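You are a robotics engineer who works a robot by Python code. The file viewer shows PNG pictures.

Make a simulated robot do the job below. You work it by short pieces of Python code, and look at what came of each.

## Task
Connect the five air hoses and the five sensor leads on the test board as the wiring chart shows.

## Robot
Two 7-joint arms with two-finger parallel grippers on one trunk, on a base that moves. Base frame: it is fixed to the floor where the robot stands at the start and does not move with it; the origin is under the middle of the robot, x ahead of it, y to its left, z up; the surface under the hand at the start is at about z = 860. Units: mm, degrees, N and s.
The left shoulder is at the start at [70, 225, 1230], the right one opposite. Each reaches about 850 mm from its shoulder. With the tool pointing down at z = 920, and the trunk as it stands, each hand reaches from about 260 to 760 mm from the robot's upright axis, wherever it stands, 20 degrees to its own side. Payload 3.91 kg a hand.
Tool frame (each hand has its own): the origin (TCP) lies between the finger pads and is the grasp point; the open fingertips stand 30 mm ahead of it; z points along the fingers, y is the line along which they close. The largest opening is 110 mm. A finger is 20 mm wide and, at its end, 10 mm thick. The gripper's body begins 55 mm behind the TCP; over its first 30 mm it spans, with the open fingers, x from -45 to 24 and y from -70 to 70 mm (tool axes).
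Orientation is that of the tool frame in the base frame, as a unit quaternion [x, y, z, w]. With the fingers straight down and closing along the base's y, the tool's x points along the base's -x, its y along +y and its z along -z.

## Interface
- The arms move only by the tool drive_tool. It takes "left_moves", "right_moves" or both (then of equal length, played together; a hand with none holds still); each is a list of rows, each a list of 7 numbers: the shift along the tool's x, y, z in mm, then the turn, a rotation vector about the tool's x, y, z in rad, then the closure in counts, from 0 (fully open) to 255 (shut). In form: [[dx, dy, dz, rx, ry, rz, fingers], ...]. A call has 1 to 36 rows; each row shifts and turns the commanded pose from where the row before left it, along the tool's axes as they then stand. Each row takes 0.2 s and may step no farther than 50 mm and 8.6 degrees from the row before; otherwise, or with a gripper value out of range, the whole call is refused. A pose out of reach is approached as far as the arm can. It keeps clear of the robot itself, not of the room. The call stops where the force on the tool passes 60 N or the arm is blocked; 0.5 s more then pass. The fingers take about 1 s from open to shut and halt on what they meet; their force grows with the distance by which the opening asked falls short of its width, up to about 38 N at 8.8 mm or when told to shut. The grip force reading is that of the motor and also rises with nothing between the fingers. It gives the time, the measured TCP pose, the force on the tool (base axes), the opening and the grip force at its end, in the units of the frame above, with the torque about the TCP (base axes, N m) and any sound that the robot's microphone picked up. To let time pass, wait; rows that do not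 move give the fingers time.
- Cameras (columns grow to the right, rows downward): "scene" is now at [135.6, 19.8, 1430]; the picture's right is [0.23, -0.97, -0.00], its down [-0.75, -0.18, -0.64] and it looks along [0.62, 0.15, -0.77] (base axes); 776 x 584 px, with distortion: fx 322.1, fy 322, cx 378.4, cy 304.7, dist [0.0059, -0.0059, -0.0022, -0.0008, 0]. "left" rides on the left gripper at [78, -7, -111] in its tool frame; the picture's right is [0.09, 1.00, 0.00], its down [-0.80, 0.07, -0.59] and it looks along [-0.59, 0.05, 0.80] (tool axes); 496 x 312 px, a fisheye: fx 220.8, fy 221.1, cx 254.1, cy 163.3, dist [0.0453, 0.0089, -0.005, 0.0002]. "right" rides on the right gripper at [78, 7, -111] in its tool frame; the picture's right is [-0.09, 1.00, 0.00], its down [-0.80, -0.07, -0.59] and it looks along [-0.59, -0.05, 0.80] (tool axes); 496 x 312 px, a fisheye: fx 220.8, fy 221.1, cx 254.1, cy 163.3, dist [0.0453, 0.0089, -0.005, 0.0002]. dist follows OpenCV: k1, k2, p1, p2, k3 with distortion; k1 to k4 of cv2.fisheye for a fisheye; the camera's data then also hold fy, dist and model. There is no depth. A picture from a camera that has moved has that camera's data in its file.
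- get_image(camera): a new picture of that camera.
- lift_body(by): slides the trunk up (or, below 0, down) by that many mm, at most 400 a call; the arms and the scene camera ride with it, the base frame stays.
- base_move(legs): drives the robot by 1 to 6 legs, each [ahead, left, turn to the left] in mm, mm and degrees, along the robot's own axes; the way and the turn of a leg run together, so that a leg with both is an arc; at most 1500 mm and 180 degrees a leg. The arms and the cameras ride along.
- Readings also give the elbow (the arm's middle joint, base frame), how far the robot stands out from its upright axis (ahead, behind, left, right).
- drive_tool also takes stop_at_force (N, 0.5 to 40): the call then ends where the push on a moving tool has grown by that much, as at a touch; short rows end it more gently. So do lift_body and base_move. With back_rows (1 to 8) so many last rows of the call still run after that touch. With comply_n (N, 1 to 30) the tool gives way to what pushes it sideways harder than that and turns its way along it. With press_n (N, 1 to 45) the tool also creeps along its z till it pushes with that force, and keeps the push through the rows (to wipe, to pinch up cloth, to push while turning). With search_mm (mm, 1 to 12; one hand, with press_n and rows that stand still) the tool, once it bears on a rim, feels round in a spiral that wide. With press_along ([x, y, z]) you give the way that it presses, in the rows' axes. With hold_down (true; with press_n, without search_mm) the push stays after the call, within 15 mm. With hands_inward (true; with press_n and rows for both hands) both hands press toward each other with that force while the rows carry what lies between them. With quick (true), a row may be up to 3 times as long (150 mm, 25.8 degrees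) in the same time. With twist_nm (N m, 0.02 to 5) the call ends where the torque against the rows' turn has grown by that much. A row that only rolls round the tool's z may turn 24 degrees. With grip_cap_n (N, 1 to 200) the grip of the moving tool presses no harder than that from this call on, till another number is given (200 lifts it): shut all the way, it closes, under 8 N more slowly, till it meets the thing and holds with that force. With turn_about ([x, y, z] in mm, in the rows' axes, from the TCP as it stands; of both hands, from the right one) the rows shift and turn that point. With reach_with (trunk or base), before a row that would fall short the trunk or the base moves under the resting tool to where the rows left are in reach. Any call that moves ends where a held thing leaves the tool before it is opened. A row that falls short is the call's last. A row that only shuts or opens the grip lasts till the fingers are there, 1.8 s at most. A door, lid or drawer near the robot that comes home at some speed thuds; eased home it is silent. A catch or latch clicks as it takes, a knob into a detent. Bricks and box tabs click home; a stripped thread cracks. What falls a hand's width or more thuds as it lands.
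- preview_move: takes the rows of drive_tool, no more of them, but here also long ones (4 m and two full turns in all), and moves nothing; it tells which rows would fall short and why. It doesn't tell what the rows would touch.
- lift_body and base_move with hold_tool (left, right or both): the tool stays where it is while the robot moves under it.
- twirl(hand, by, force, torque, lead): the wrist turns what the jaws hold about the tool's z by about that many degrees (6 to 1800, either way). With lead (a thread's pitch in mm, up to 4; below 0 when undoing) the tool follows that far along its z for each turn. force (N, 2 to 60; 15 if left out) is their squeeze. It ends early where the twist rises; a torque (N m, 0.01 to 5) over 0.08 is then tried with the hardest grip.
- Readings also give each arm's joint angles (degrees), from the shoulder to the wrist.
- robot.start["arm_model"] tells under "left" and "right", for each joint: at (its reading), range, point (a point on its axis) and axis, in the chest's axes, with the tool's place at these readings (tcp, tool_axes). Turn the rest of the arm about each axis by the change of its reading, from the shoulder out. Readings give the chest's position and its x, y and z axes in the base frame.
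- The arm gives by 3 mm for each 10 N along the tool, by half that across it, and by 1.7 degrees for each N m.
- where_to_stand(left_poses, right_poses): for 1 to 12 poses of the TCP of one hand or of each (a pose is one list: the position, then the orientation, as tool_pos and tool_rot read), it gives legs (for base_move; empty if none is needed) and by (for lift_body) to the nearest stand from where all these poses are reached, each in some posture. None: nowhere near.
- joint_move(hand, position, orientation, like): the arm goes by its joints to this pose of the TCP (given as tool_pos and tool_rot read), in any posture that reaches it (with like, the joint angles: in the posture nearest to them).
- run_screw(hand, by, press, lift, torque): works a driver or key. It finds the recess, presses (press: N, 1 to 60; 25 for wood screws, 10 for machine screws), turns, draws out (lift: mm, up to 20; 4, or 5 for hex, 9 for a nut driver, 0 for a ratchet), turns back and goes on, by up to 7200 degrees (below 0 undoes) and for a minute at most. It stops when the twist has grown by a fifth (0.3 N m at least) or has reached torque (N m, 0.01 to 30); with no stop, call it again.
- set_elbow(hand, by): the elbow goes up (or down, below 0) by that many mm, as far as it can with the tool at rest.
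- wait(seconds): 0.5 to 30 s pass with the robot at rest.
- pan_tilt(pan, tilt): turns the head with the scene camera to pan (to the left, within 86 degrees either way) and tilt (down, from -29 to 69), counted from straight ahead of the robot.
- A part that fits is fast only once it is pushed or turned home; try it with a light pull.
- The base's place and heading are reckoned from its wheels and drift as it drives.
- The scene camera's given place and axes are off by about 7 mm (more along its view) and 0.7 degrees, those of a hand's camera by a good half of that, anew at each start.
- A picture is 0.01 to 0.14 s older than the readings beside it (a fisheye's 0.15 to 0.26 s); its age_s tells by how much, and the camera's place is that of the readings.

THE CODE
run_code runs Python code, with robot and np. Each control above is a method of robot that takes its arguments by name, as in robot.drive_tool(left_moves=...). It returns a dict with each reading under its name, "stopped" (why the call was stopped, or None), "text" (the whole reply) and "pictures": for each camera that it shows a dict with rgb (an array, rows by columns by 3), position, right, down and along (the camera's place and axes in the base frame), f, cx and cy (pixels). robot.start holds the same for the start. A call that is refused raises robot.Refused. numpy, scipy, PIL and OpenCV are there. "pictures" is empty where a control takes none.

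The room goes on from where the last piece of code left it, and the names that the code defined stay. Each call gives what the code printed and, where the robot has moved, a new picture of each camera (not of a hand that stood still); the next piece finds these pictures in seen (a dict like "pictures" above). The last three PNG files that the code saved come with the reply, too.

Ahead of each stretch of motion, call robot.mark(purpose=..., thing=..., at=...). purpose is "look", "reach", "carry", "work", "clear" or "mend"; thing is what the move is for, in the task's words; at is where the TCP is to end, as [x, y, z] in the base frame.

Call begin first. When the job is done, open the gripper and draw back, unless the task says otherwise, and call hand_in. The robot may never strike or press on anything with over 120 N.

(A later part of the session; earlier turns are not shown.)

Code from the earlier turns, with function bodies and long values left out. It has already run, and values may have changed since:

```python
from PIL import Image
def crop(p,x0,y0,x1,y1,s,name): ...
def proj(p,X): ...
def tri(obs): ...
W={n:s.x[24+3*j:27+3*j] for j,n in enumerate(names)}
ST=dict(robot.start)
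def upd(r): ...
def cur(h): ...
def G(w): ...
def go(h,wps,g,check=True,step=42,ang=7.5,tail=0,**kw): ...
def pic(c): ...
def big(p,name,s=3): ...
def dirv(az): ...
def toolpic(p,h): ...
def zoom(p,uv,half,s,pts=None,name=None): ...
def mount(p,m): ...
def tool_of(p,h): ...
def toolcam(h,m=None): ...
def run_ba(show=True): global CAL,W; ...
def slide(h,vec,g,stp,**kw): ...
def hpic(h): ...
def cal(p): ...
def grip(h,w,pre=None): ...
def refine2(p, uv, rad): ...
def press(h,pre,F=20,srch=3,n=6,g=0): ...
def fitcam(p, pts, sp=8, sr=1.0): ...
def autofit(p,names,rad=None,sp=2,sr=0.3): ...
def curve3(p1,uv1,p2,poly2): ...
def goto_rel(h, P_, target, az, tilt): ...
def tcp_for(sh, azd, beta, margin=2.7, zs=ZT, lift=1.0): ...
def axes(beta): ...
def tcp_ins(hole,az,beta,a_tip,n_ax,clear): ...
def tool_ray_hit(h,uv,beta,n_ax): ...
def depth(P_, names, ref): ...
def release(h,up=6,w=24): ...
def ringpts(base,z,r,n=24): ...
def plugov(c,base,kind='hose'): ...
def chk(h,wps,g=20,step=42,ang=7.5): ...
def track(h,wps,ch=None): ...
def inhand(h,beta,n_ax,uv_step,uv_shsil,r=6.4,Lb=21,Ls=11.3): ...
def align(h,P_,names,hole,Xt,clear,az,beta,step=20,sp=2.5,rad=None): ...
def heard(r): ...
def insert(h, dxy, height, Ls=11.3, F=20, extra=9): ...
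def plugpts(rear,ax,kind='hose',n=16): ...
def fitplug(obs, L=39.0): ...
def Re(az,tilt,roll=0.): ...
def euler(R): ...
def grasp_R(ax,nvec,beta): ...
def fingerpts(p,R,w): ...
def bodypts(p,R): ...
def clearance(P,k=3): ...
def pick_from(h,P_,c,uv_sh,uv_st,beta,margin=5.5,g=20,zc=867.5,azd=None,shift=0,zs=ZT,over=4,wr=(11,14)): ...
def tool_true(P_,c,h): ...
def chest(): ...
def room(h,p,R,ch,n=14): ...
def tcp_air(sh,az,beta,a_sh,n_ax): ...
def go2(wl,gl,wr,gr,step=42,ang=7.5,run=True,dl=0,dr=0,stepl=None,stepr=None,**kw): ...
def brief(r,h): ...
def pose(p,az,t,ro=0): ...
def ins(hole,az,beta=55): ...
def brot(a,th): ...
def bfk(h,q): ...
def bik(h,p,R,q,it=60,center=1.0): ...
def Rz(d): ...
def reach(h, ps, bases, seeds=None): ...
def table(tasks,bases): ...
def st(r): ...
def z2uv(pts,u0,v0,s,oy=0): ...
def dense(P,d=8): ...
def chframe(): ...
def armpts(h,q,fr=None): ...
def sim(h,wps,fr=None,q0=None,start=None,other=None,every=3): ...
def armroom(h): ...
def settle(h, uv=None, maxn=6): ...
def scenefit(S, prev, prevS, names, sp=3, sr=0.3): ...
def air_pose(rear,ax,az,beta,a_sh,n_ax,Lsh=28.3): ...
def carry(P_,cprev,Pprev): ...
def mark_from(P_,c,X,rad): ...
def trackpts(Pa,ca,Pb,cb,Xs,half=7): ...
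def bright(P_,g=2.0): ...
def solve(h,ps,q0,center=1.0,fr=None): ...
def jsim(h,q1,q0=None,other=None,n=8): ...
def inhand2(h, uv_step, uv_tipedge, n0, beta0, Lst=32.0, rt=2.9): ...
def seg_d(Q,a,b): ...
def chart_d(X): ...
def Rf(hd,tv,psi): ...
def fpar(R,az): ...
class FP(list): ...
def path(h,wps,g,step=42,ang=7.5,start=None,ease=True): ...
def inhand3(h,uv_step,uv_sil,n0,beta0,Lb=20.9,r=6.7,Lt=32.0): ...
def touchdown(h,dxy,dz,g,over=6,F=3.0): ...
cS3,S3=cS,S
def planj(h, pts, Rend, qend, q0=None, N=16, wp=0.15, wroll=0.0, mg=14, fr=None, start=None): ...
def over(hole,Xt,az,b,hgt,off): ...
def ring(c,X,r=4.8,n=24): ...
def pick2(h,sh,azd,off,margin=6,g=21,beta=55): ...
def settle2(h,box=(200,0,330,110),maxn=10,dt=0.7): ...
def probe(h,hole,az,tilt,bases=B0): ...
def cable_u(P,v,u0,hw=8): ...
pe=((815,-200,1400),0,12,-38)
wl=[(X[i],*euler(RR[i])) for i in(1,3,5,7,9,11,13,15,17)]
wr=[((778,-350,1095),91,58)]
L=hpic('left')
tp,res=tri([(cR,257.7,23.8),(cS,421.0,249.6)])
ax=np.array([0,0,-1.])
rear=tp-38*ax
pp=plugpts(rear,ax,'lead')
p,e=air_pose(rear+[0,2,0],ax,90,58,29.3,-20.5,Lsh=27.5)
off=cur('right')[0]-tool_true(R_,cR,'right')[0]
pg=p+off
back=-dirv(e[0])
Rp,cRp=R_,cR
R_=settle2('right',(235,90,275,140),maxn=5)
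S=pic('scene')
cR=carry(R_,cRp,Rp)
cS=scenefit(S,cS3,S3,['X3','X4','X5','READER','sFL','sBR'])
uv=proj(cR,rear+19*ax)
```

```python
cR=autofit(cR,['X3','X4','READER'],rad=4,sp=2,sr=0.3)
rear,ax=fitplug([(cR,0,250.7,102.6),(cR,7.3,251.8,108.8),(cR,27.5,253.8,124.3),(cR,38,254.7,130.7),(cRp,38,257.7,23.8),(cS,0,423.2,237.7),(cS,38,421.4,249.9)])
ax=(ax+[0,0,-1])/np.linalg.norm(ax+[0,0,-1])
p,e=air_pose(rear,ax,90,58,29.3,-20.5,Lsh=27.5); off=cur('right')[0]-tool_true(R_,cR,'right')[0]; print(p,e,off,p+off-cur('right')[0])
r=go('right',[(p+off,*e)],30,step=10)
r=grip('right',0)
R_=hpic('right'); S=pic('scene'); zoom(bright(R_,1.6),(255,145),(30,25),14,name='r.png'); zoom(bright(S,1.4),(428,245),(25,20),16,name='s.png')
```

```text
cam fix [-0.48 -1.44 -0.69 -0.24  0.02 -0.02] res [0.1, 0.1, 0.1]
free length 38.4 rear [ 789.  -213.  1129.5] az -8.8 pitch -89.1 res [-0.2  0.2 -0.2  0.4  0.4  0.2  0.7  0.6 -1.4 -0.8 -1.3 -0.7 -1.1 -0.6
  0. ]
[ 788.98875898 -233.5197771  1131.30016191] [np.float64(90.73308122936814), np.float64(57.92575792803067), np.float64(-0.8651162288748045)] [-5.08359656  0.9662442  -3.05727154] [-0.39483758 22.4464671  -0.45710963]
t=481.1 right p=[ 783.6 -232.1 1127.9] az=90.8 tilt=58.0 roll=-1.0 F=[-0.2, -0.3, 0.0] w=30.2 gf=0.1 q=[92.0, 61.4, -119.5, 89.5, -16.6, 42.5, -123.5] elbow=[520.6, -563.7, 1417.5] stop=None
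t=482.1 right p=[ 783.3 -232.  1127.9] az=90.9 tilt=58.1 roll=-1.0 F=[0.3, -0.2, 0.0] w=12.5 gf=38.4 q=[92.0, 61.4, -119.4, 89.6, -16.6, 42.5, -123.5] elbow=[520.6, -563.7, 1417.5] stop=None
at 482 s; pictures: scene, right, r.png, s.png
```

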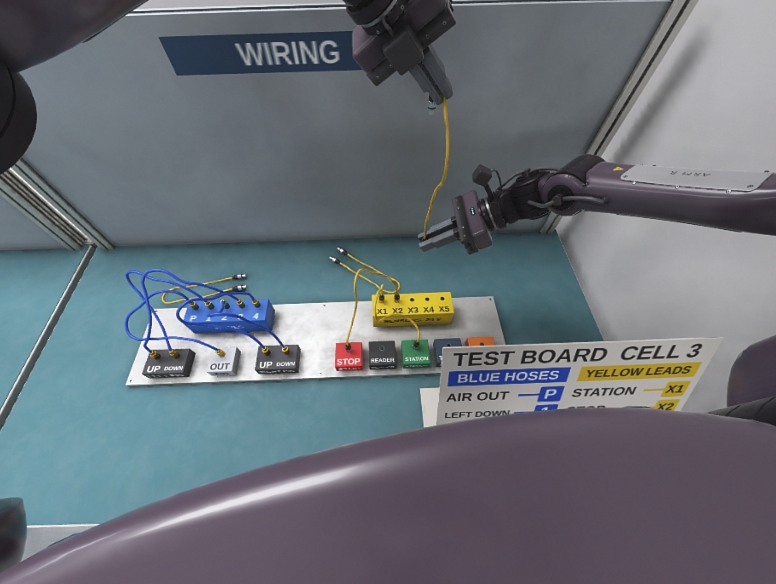

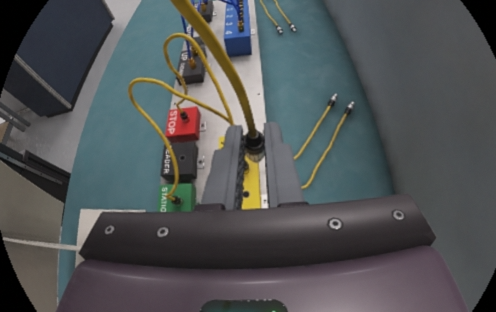

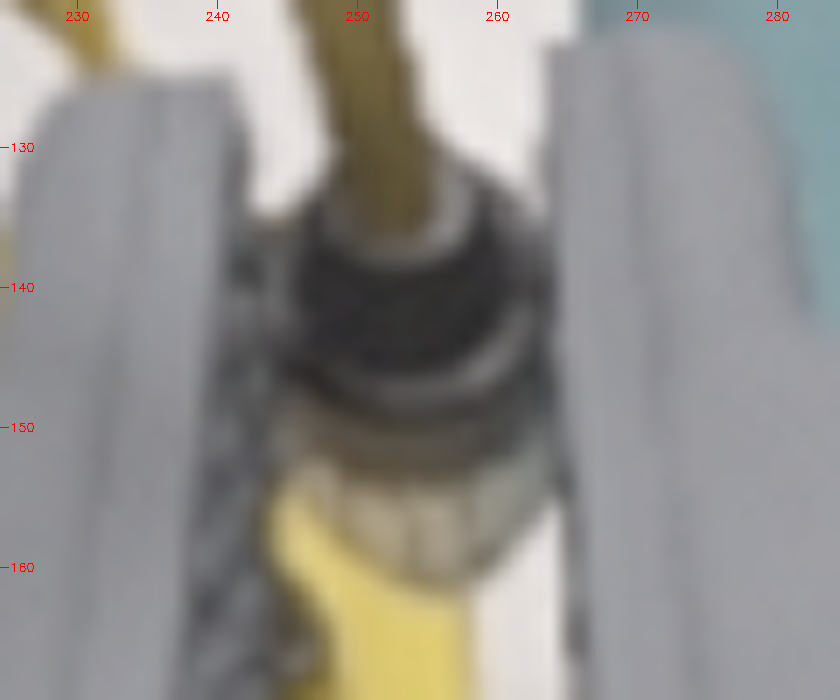

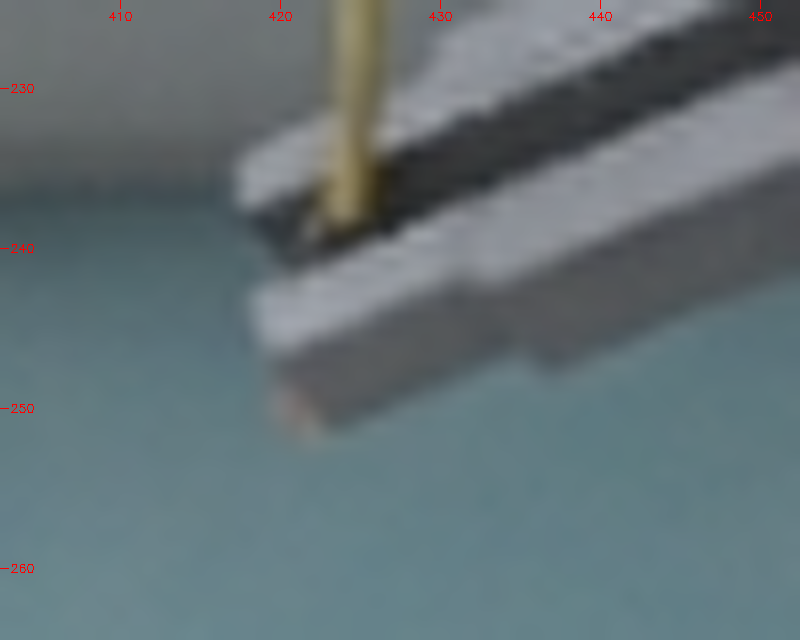

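```python
XtR,bR=inhand2('right',(253.6,140.0),(256.0,162.6),-19.0,58,Lst=30.7,rt=4.3); print(XtR)
L=hpic('left'); im=np.hstack([zoom(bright(L,1.4),(207,28),(20,18),18),zoom(bright(S,1.4),(431,104),(18,18),18)]); Image.fromarray(im).save('l.png')
cL=autofit(cal(L),['DOOR','TUNNEL','READER'],rad=3,sp=4,sr=0.4)
X2_,res=tri([(cL,197.5,32),(cS,431,112.5)]); print(X2_,res,X2_-cur('left')[0])
offR=np.array([-4.5,1.3,-1.9]); pr=over('X3',XtR,90,bR,9,offR); print(pr)
wl=[((765,-172,1215),-25,15,-30)]
wr=[((pr[0]+6,pr[1]-3,pr[2]+60),90,bR,0),(pr,90,bR)]
Qr=sim('right',wr); Ql=sim('left',wl,other=armpts('right',Qr[-1])); go2(wl,0,wr,0,stepl=26,stepr=20,run=False)
```

```text
beta 56.0 step a 10.3 n -18.7 y [ 0.2 -0.2]
[-23.53726306  -0.16583346  38.37549287]
  cam fix [ 0.85  0.74  0.25  0.25 -0.08  0.91] res [0.1, 0.6, 0.8]
[ 903.69145652 -221.93549287 1307.82276975] [array([ 3.5, -0.5]), array([-1.8,  1. ])] [ 92.69145652 -22.43549287 -93.57723025]
[ 760.1312971  -218.96255047  980.89990684]
2 [ 765. -222. 1035.] [  75.   56. -112.   83.  -16.   38. -130.] err 0.0 elb [ 539. -545. 1364.] chart 82 wall 198 hoses 61 other nan
4 [ 760. -219.  981.] [  67.   52. -110.   76.  -12.   39. -133.] err 0.0 elb [ 545. -527. 1332.] chart 76 wall 203 hoses 61 other nan
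2 [ 788. -185. 1306.] [ 109.    4. -101.   66.  -51.   36.  -38.] err 0.0 elb [ 533.  155. 1512.] chart 277 wall 148 hoses 226 other 161.0
5 [ 765. -172. 1215.] [ 102.    6. -105.   70.  -49.   32.  -51.] err 0.0 elb [ 541.  165. 1473.] chart 206 wall 166 hoses 134 other 92.0
9 every row is in reach
at 482 s; pictures: scene, l.png
```

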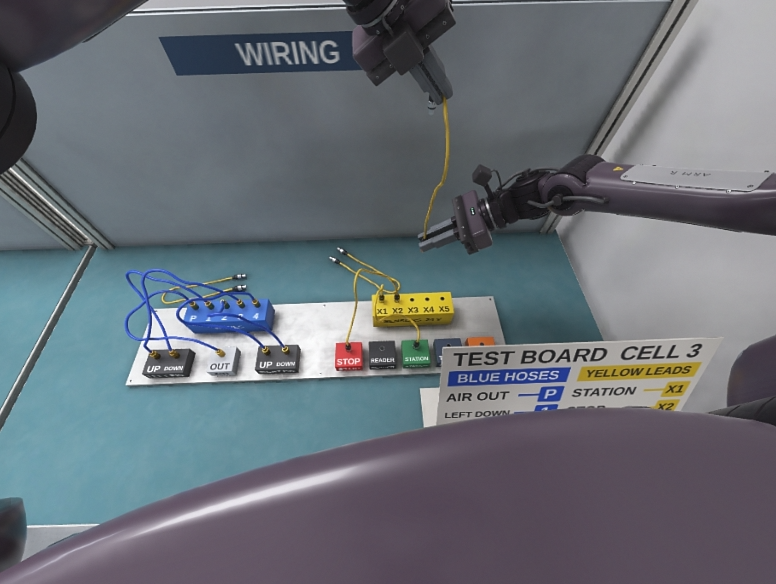

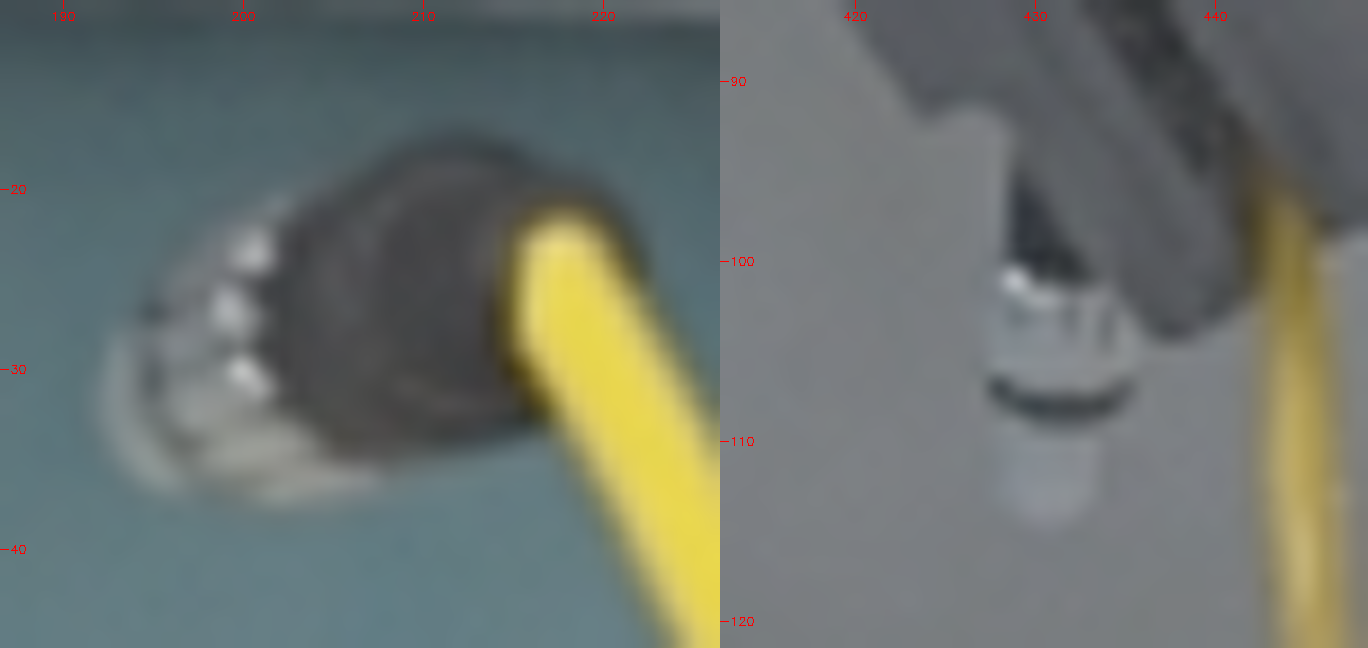

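```python
wl=[((758,-168,1213),-25,15,-30)]
robot.mark(purpose='carry',thing='sensor lead plug to X3',at=pr.round().tolist())
r=go2(wl,0,wr,0,stepl=25,stepr=20)
upd(robot.wait(seconds=0.5))
R_=hpic('right'); S=pic('scene'); big(bright(R_,1.3),'r2.png',3); zoom(bright(R_,1.6),(258,165),(40,45),9,name='r.png'); crop(S,330,160,520,340,5,'s.png')
```

```text
9 every row is in reach
t=485.1 left p=[ 758.6 -168.5 1212.9] az=-24.8 tilt=15.2 roll=-30.0 F=[-0.2, -0.5, -0.4] w=3.3 gf=37.6 q=[103.9, 7.0, -108.5, 73.7, -44.4, 33.0, -47.6] elbow=[531.2, 173.6, 1486.1] stop=None
t=485.1 right p=[ 759.2 -220.   981.9] az=90.2 tilt=56.1 roll=-0.0 F=[-0.4, -0.9, -0.5] w=12.4 gf=38.7 q=[72.0, 50.0, -119.3, 75.5, -4.2, 39.9, -127.5] elbow=[545.2, -521.8, 1349.5] stop=None
at 486 s; pictures: scene, right, left, r2.png, r.png, s.png
```

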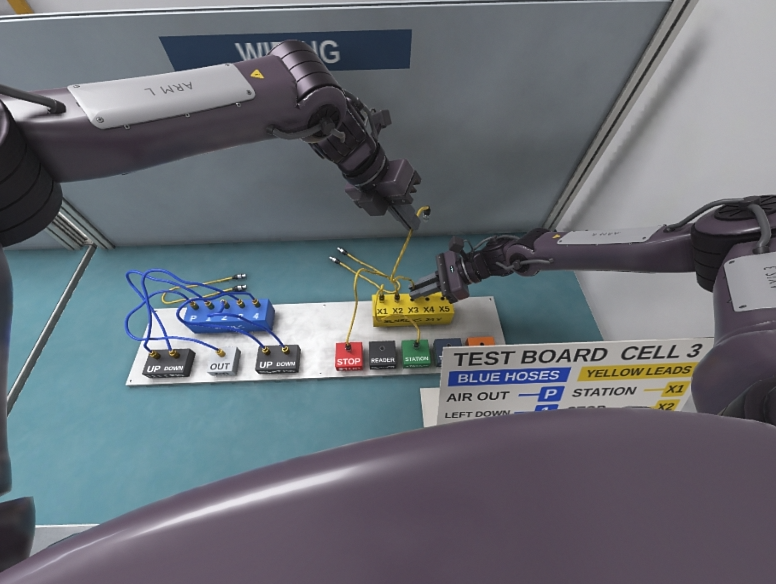

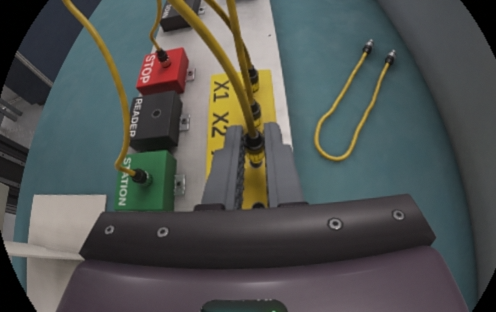

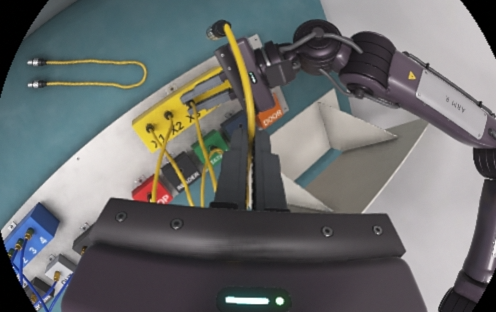

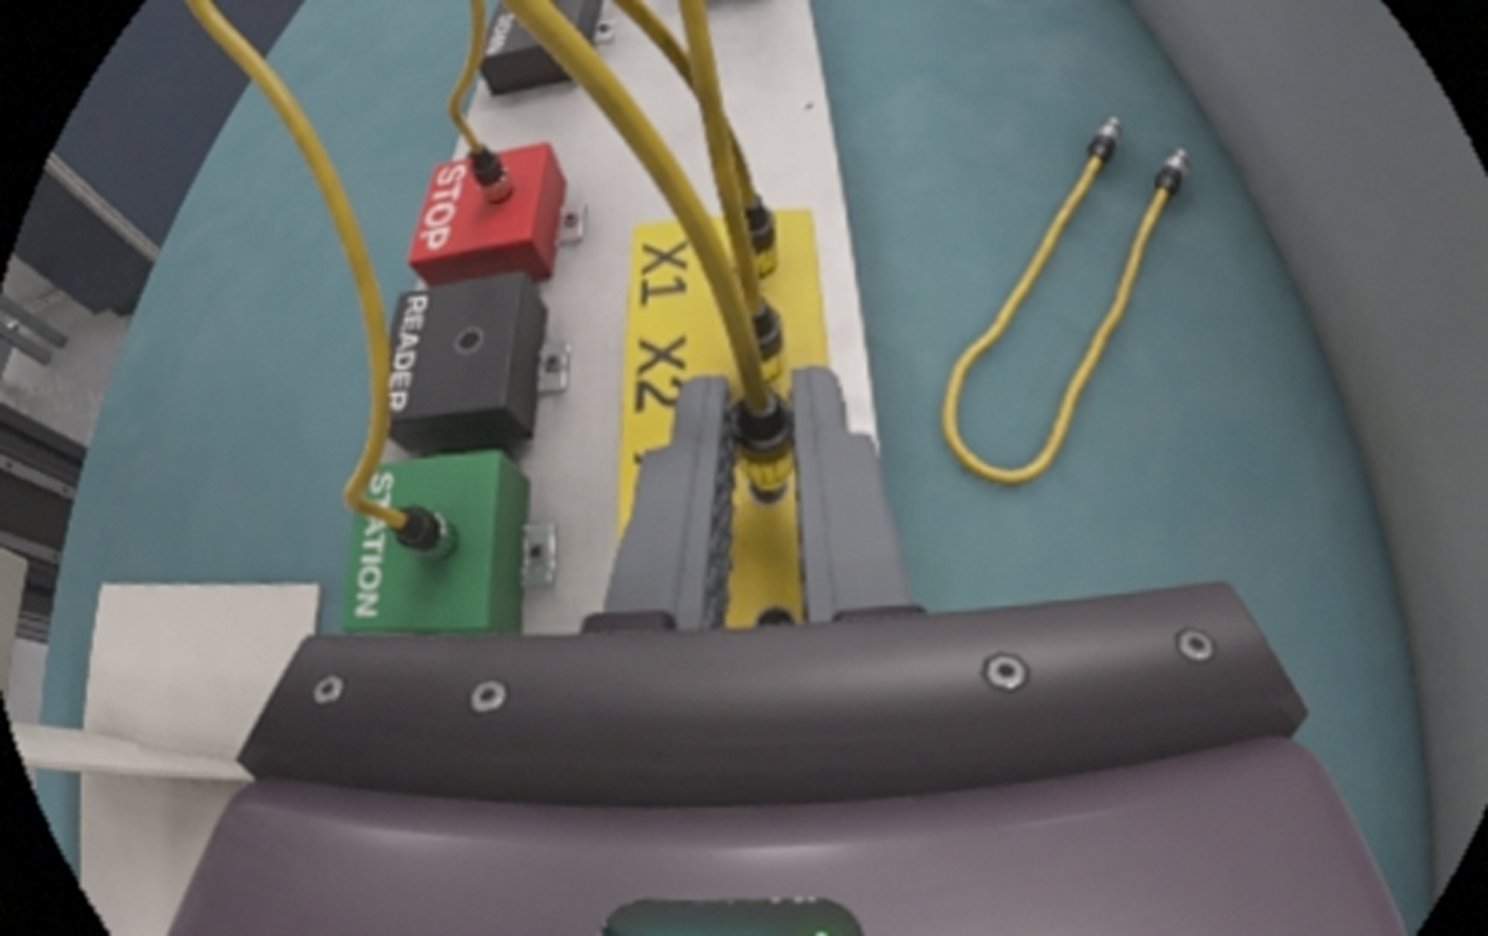

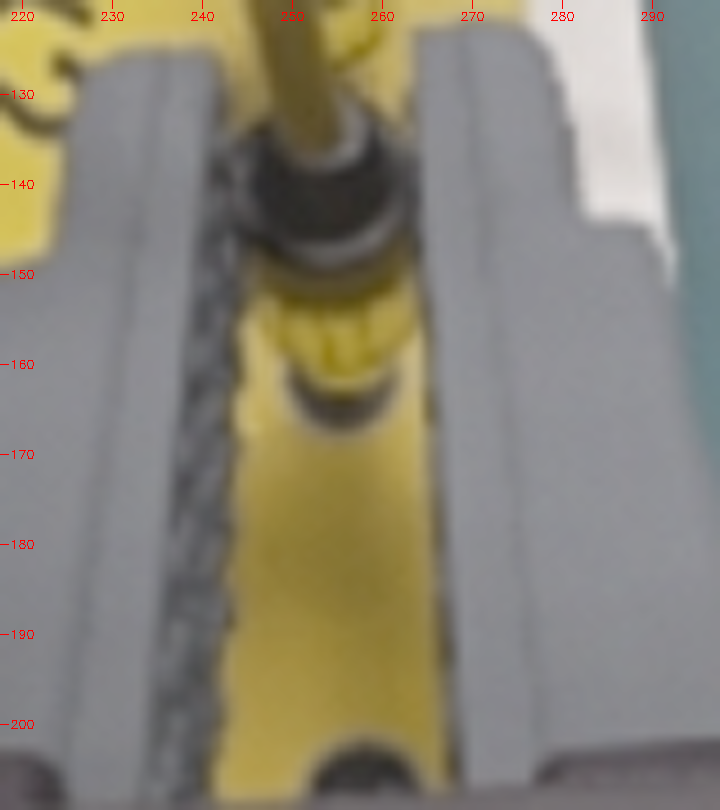

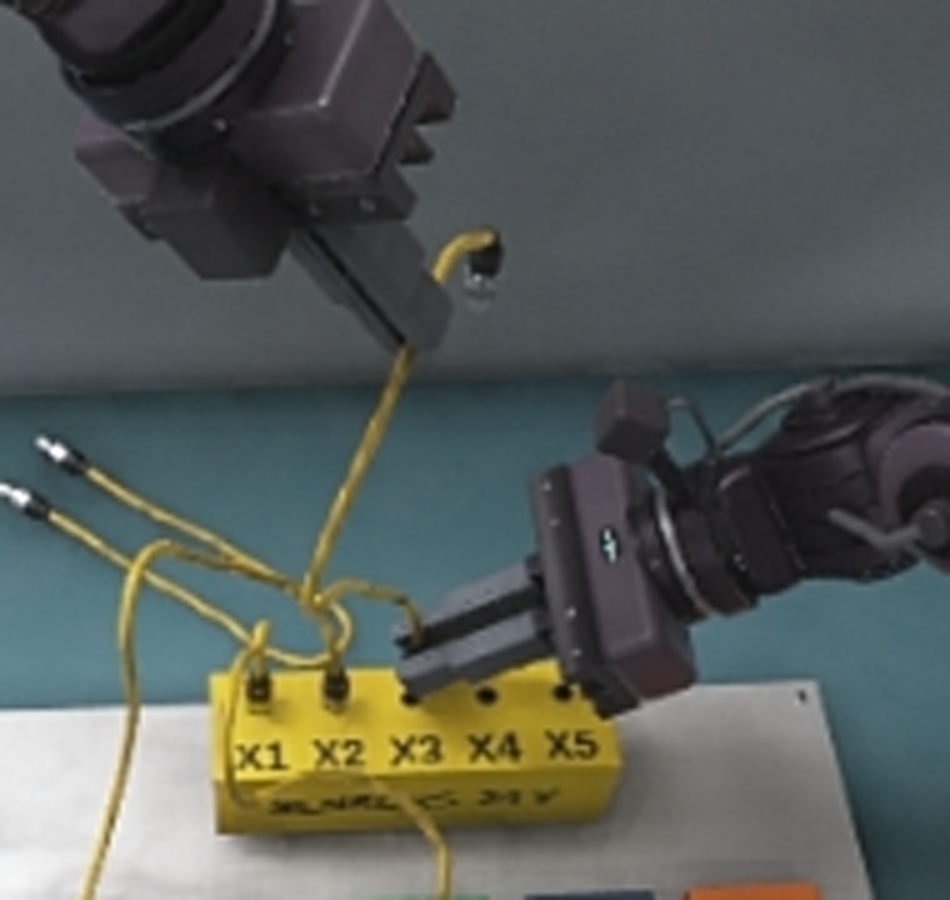

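```python
pts=[(W[n],*refine2(R_,uv_,rr)) for n,uv_,rr in(('READER',(156,113),7),('sBM',(269.3,35),3))]
cR=fitcam(cal(R_),pts+[(W['X3'],255.4,162.0)]*2+[(W['X4'],258.2,208.4),(W['STATION']+[0,0,28],134.5,173)],6,0.4)
XtR,bR=inhand2('right',(253.7,140.0),(255.9,163.0),-19,58,Lst=30.7,rt=4.3)
pT,RT=tool_true(R_,cR,'right'); tip=pT+RT@XtR; d=W['X3']-tip; print('tip',tip,'hole - tip',d, 'off',cur('right')[0]-pT)
zoom(bright(R_,1.6),(258,178),(35,38),11,pts=np.vstack([ring(cR,W['X3']),ring(cR,W['X4']),ring(cR,tip,4.3)]),name='r.png')
```

```text
cam fix [ 5.49 -0.81  3.53 -0.27  0.1   0.12] res [0.8, 0.5, 0.2, 0.2, 0.1, 1.3]
beta 56.75 step a 10.0 n -18.8 y [ 0.3 -0.2]
tip [ 765.75244797 -202.71262624  945.60687359] hole - tip [ -1.28698434   1.10293076 -12.77954547] off [-6.75872879  0.84950034 -4.78082949]
at 486 s; pictures: r.png
```

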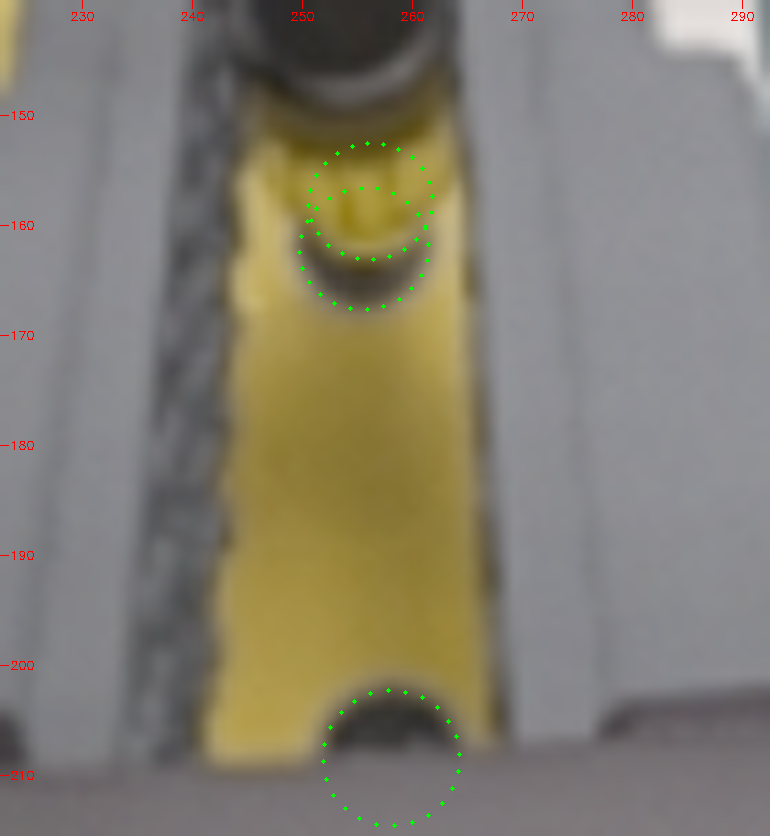

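```python
robot.mark(purpose='work',thing='sensor lead plug into X3',at=(cur('right')[0]+[-1.1,0.4,-20]).round().tolist())
ok=insert('right',(-1.1,0.4),10.5,Ls=10.5); print(ok)
L=hpic('left'); R_=hpic('right'); S=pic('scene')
im=np.hstack([zoom(bright(L,1.4),(218,30),(20,18),18),zoom(bright(S,1.4),(425,213),(18,18),18)]); Image.fromarray(im).save('l.png'); zoom(bright(R_,1.6),(255,155),(40,35),10,name='r.png'); big(bright(L,1.2),'l2.png',3)
```

```text
t=488.3 right p=[ 759.9 -220.3  967.1] az=90.0 tilt=56.3 roll=0.4 F=[-2.0, -0.5, 1.2] w=12.4 gf=38.0 q=[69.5, 48.2, -118.7, 72.3, -2.8, 41.0, -127.5] elbow=[549.6, -512.6, 1336.9] stop=stopped in row 10 (right hand): the force on the tool changed by as much as was asked; the commanded pose now lies on the row's line, as far along as the tool got
   > stopped in row 10 (right hand): the force on the tool changed by as much as was asked; the commanded pose now lies on the row's line, as far along as the tool got
tip depth 4.3
t=490.7 right p=[ 760.4 -218.8  960.5] az=90.6 tilt=56.4 roll=-0.3 F=[-1.6, -1.0, 2.5] w=12.4 gf=38.0 q=[68.4, 47.7, -118.4, 71.3, -2.0, 41.1, -127.9] elbow=[549.0, -509.4, 1331.9] stop=stopped in row 9 (right hand): the force on the tool changed by as much as was asked; the commanded pose now lies on the row's line, as far along as the tool got
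   > heard: snap
   > stopped in row 9 (right hand): the force on the tool changed by as much as was asked; the commanded pose now lies on the row's line, as far along as the tool got
tip depth 10.9
True
at 491 s; pictures: scene, right, l.png, r.png, l2.png
```

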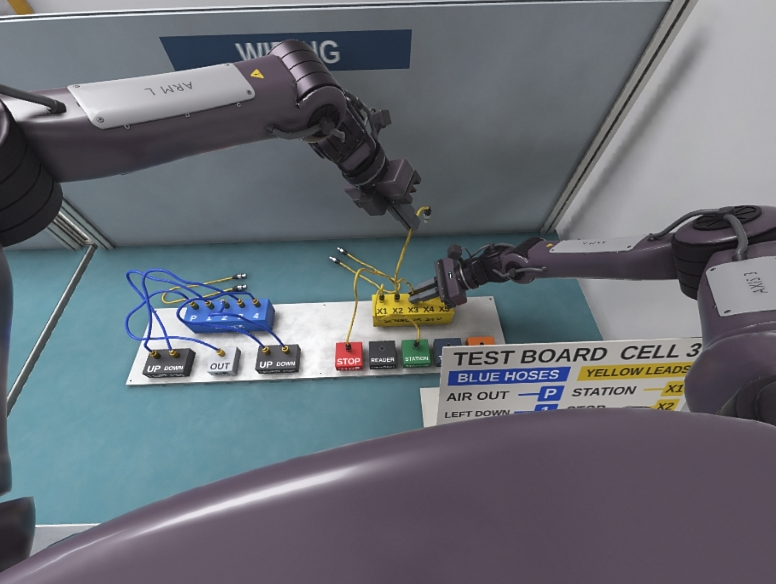

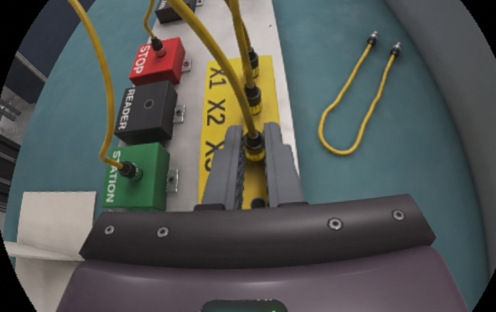

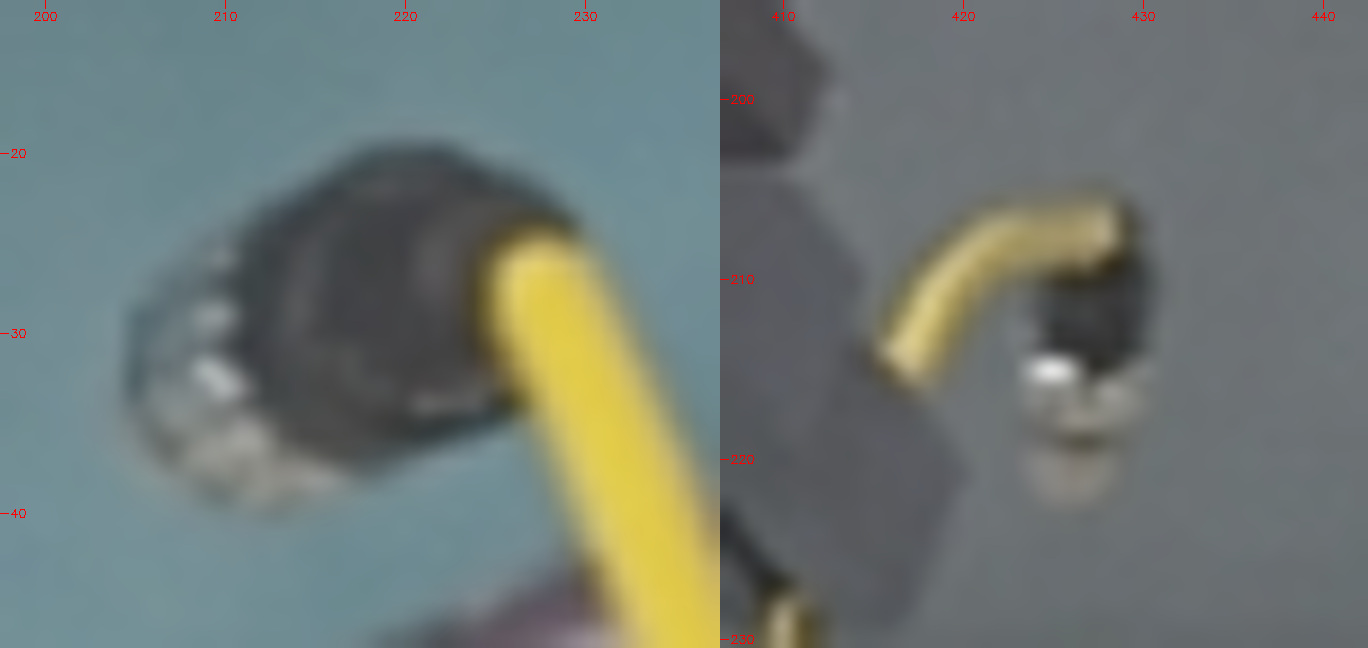

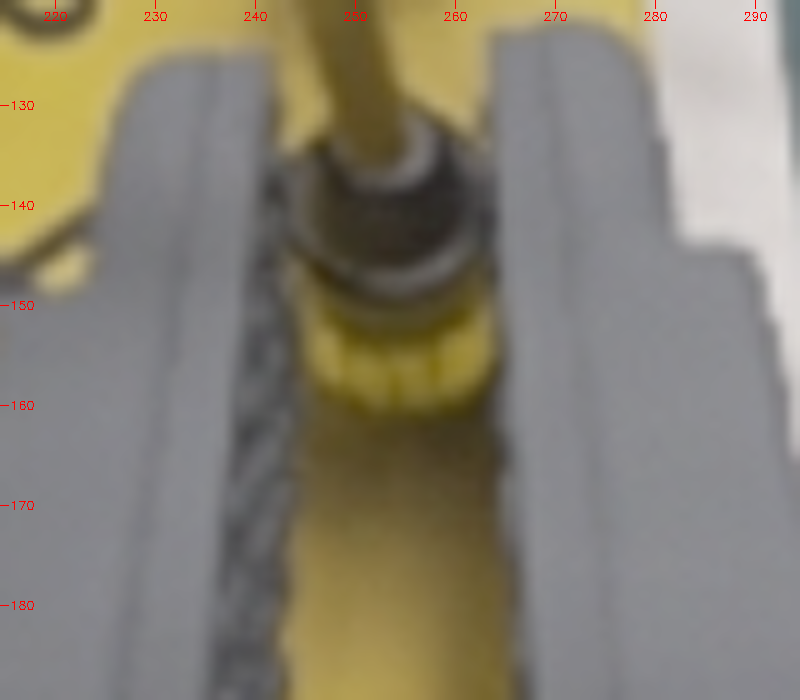

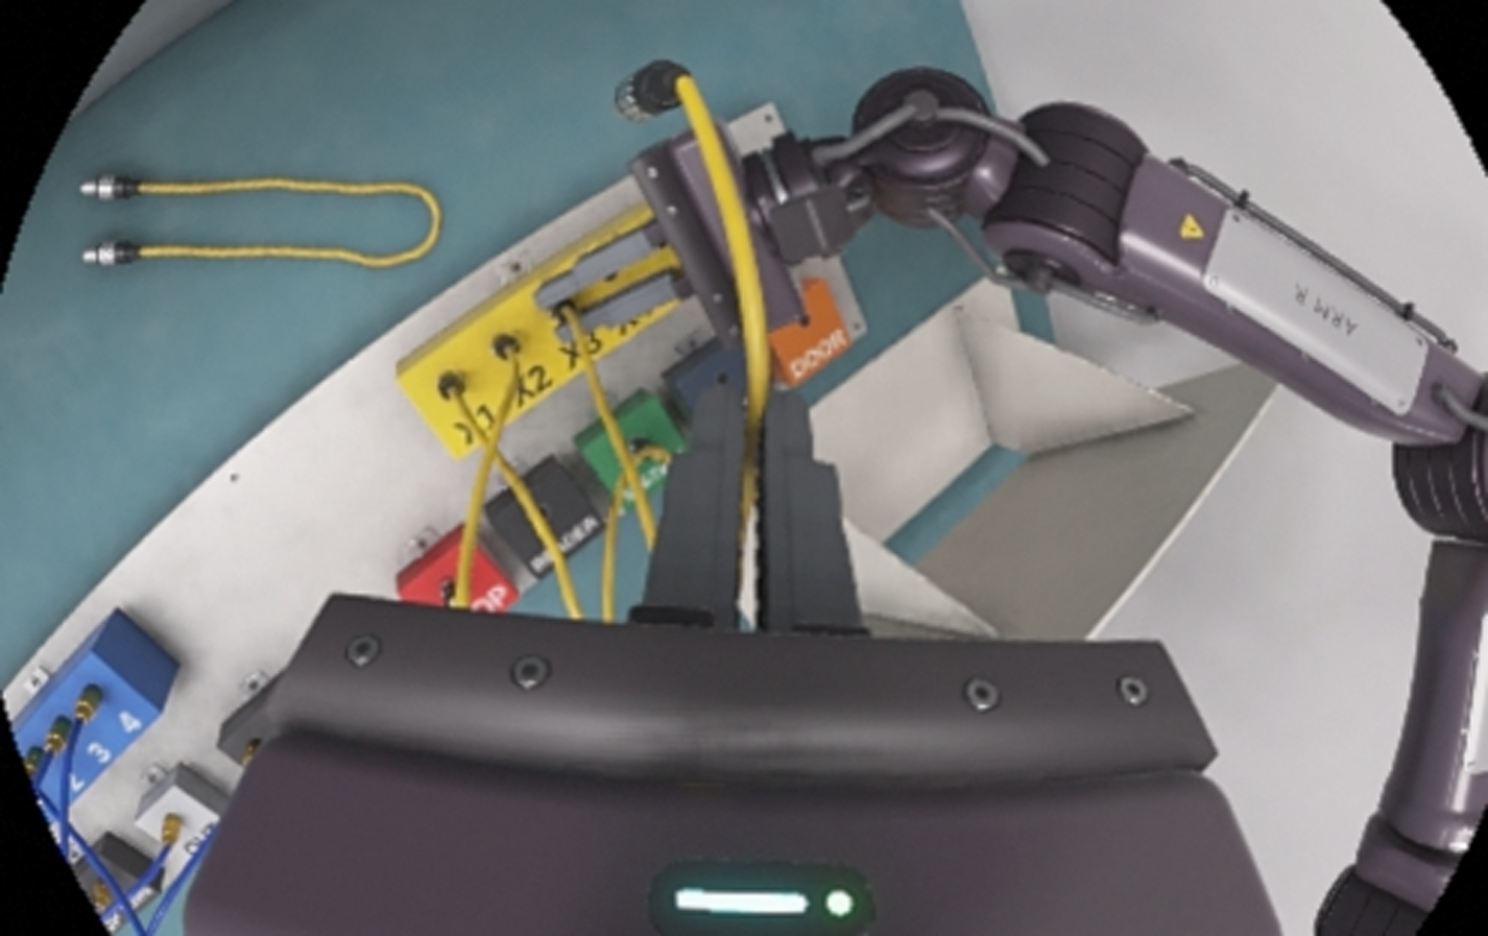

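```python
cS=scenefit(S,cS3,S3,['READER','sFL','sBR','sBM'])
cL=fitcam(cal(L),[(W[n],*refine2(L,uv_,3)) for n,uv_ in(('sBM',(77.6,159)),('sBR',(256.3,39.3)),('READER',(174.6,168.6)))]+[(W['X1']+[0,0,28],149.8,128.6),(W['X2']+[0,0,28],169.6,115.6)],4,0.4)
rear,res=tri([(cL,227,27.5),(cS,427.6,207.2)]); print(rear,res,proj(cS,rear+[0,0,-38])); ax=np.array([0,0,-1.])
p,e=air_pose(rear,ax,97,58,29.3,-20.5,Lsh=27.5); pg=p+[-5.5,1.2,-2.5]; back=-dirv(97); print(pg,e)
p0,R=cur('right')
wr=[(p0-45*R[:,2]+[0,0,6],90,56,0),((798,-305,1085),94,58,0),(pg+back*55+[0,0,-4],*e),(pg+back*26,*e)]
Qr=sim('right',wr,other=armpts('left',np.array(ST['left_joint angles']))); chk('right',wr)
pd=over('DOOR',XtR,103,58,9,offR); print(pd)
Qd=sim('right',[((760,-340,1130),100,58),((668,-378,1020),103,58),(pd,103,58),(pd-[0,0,22],103,58)],q0=Qr[-1],start=(pg,Re(*e)),every=2)
```

```text
cam fix [ 4.04 -2.63 -4.4   0.38  0.04 -0.41] res [0.6, 0.4, 0.3, 5.4]
  cam fix [-0.51 -0.75  1.58 -0.04  0.06  0.07] res [0.3, 0.1, 0.1, 4.5]
  cam fix [ 5.28 -1.57 -0.26  0.09 -0.08  0.06] res [0.9, 0.3, 3.7, 0.4, 0.5]
[ 839.07185466 -226.68193934 1156.41417955] [array([ 2.4, -1.8]), array([-1. ,  0.6])] [424.77089216 221.78133883]
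[ 836.0701762  -245.82913544 1155.71417955] [np.float64(97.0), np.float64(58.00000000000001), np.float64(-9.020313705845222e-16)]
2 [ 771. -286. 1031.] [  77.   59. -115.   77.  -16.   48. -135.] err 0.0 elb [ 527. -557. 1369.] chart 70 wall 189 hoses 112 other 124.0
5 [ 828. -304. 1129.] [  90.   55. -118.   67.  -29.   63. -138.] err 0.0 elb [ 550. -539. 1407.] chart 88 wall 123 hoses 183 other 116.0
7 [ 839. -272. 1156.] [  92.   52. -116.   67.  -31.   62. -135.] err 0.0 elb [ 560. -527. 1416.] chart 100 wall 110 hoses 177 other 86.0
8 1 every row is in reach
[ 651.01017597 -379.78121608  950.19589901]
1 [ 801. -299. 1149.] [  94.   59. -118.   75.  -34.   61. -140.] err 0.0 elb [ 534. -556. 1419.] chart 71 wall 146 hoses 176 other nan
3 [ 744. -349. 1120.] [  95.   68. -123.   81.  -39.   61. -152.] err 0.0 elb [ 498. -586. 1417.] chart 41 wall 198 hoses 186 other nan
5 [ 691. -372. 1062.] [  88.   72. -124.   83.  -37.   59. -159.] err 0.0 elb [ 480. -597. 1401.] chart 30 wall 248 hoses 162 other nan
7 [ 657. -379.  987.] [  75.   69. -125.   79.  -24.   59. -160.] err 0.0 elb [ 487. -589. 1373.] chart 38 wall 281 hoses 144 other nan
9 [ 651. -380.  928.] [  65.   61. -125.   69.  -10.   61. -154.] err 0.0 elb [ 505. -567. 1337.] chart 23 wall 287 hoses 144 other nan
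at 492 s; pictures: scene
```

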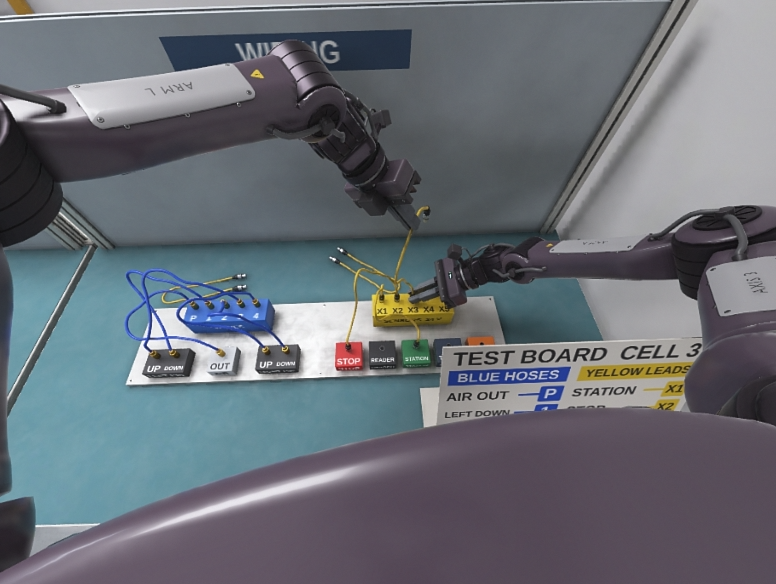

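```python
robot.mark(purpose='clear',thing='sensor lead plug in X3',at=(p0-45*R[:,2]).round().tolist())
release('right',up=1,w=30)
robot.mark(purpose='reach',thing='second plug of sensor lead DOOR-X3',at=pg.round().tolist())
r=go('right',wr,30,step=32,tail=1)
R_=settle2('right',(225,70,285,140),maxn=2,dt=0.5); S=pic('scene'); L=hpic('left'); big(bright(R_,1.3),'r2.png',3)
im=np.hstack([zoom(bright(R_,1.4),(253,112),(25,28),12),zoom(bright(S,1.4),(432,213),(21,21),16)]); Image.fromarray(im).save('r.png'); zoom(bright(L,1.4),(235,45),(60,42),9,name='l.png')
```

```text
t=492.7 right p=[ 760.6 -218.7  960.8] az=90.2 tilt=55.7 roll=-0.2 F=[-0.1, -0.9, -0.7] w=30.5 gf=0.1 q=[68.9, 47.9, -118.7, 72.1, -2.6, 40.1, -127.8] elbow=[550.8, -511.3, 1334.4] stop=None
t=495.4 right p=[ 838.5 -271.6 1156.2] az=97.1 tilt=58.1 roll=-0.0 F=[-0.4, -0.1, 0.5] w=30.5 gf=0.1 q=[95.9, 52.2, -123.2, 69.4, -20.8, 62.5, -128.3] elbow=[549.9, -526.1, 1428.1] stop=None
moving px 190
moving px 15
at 496 s; pictures: scene, right, r2.png, r.png, l.png
```

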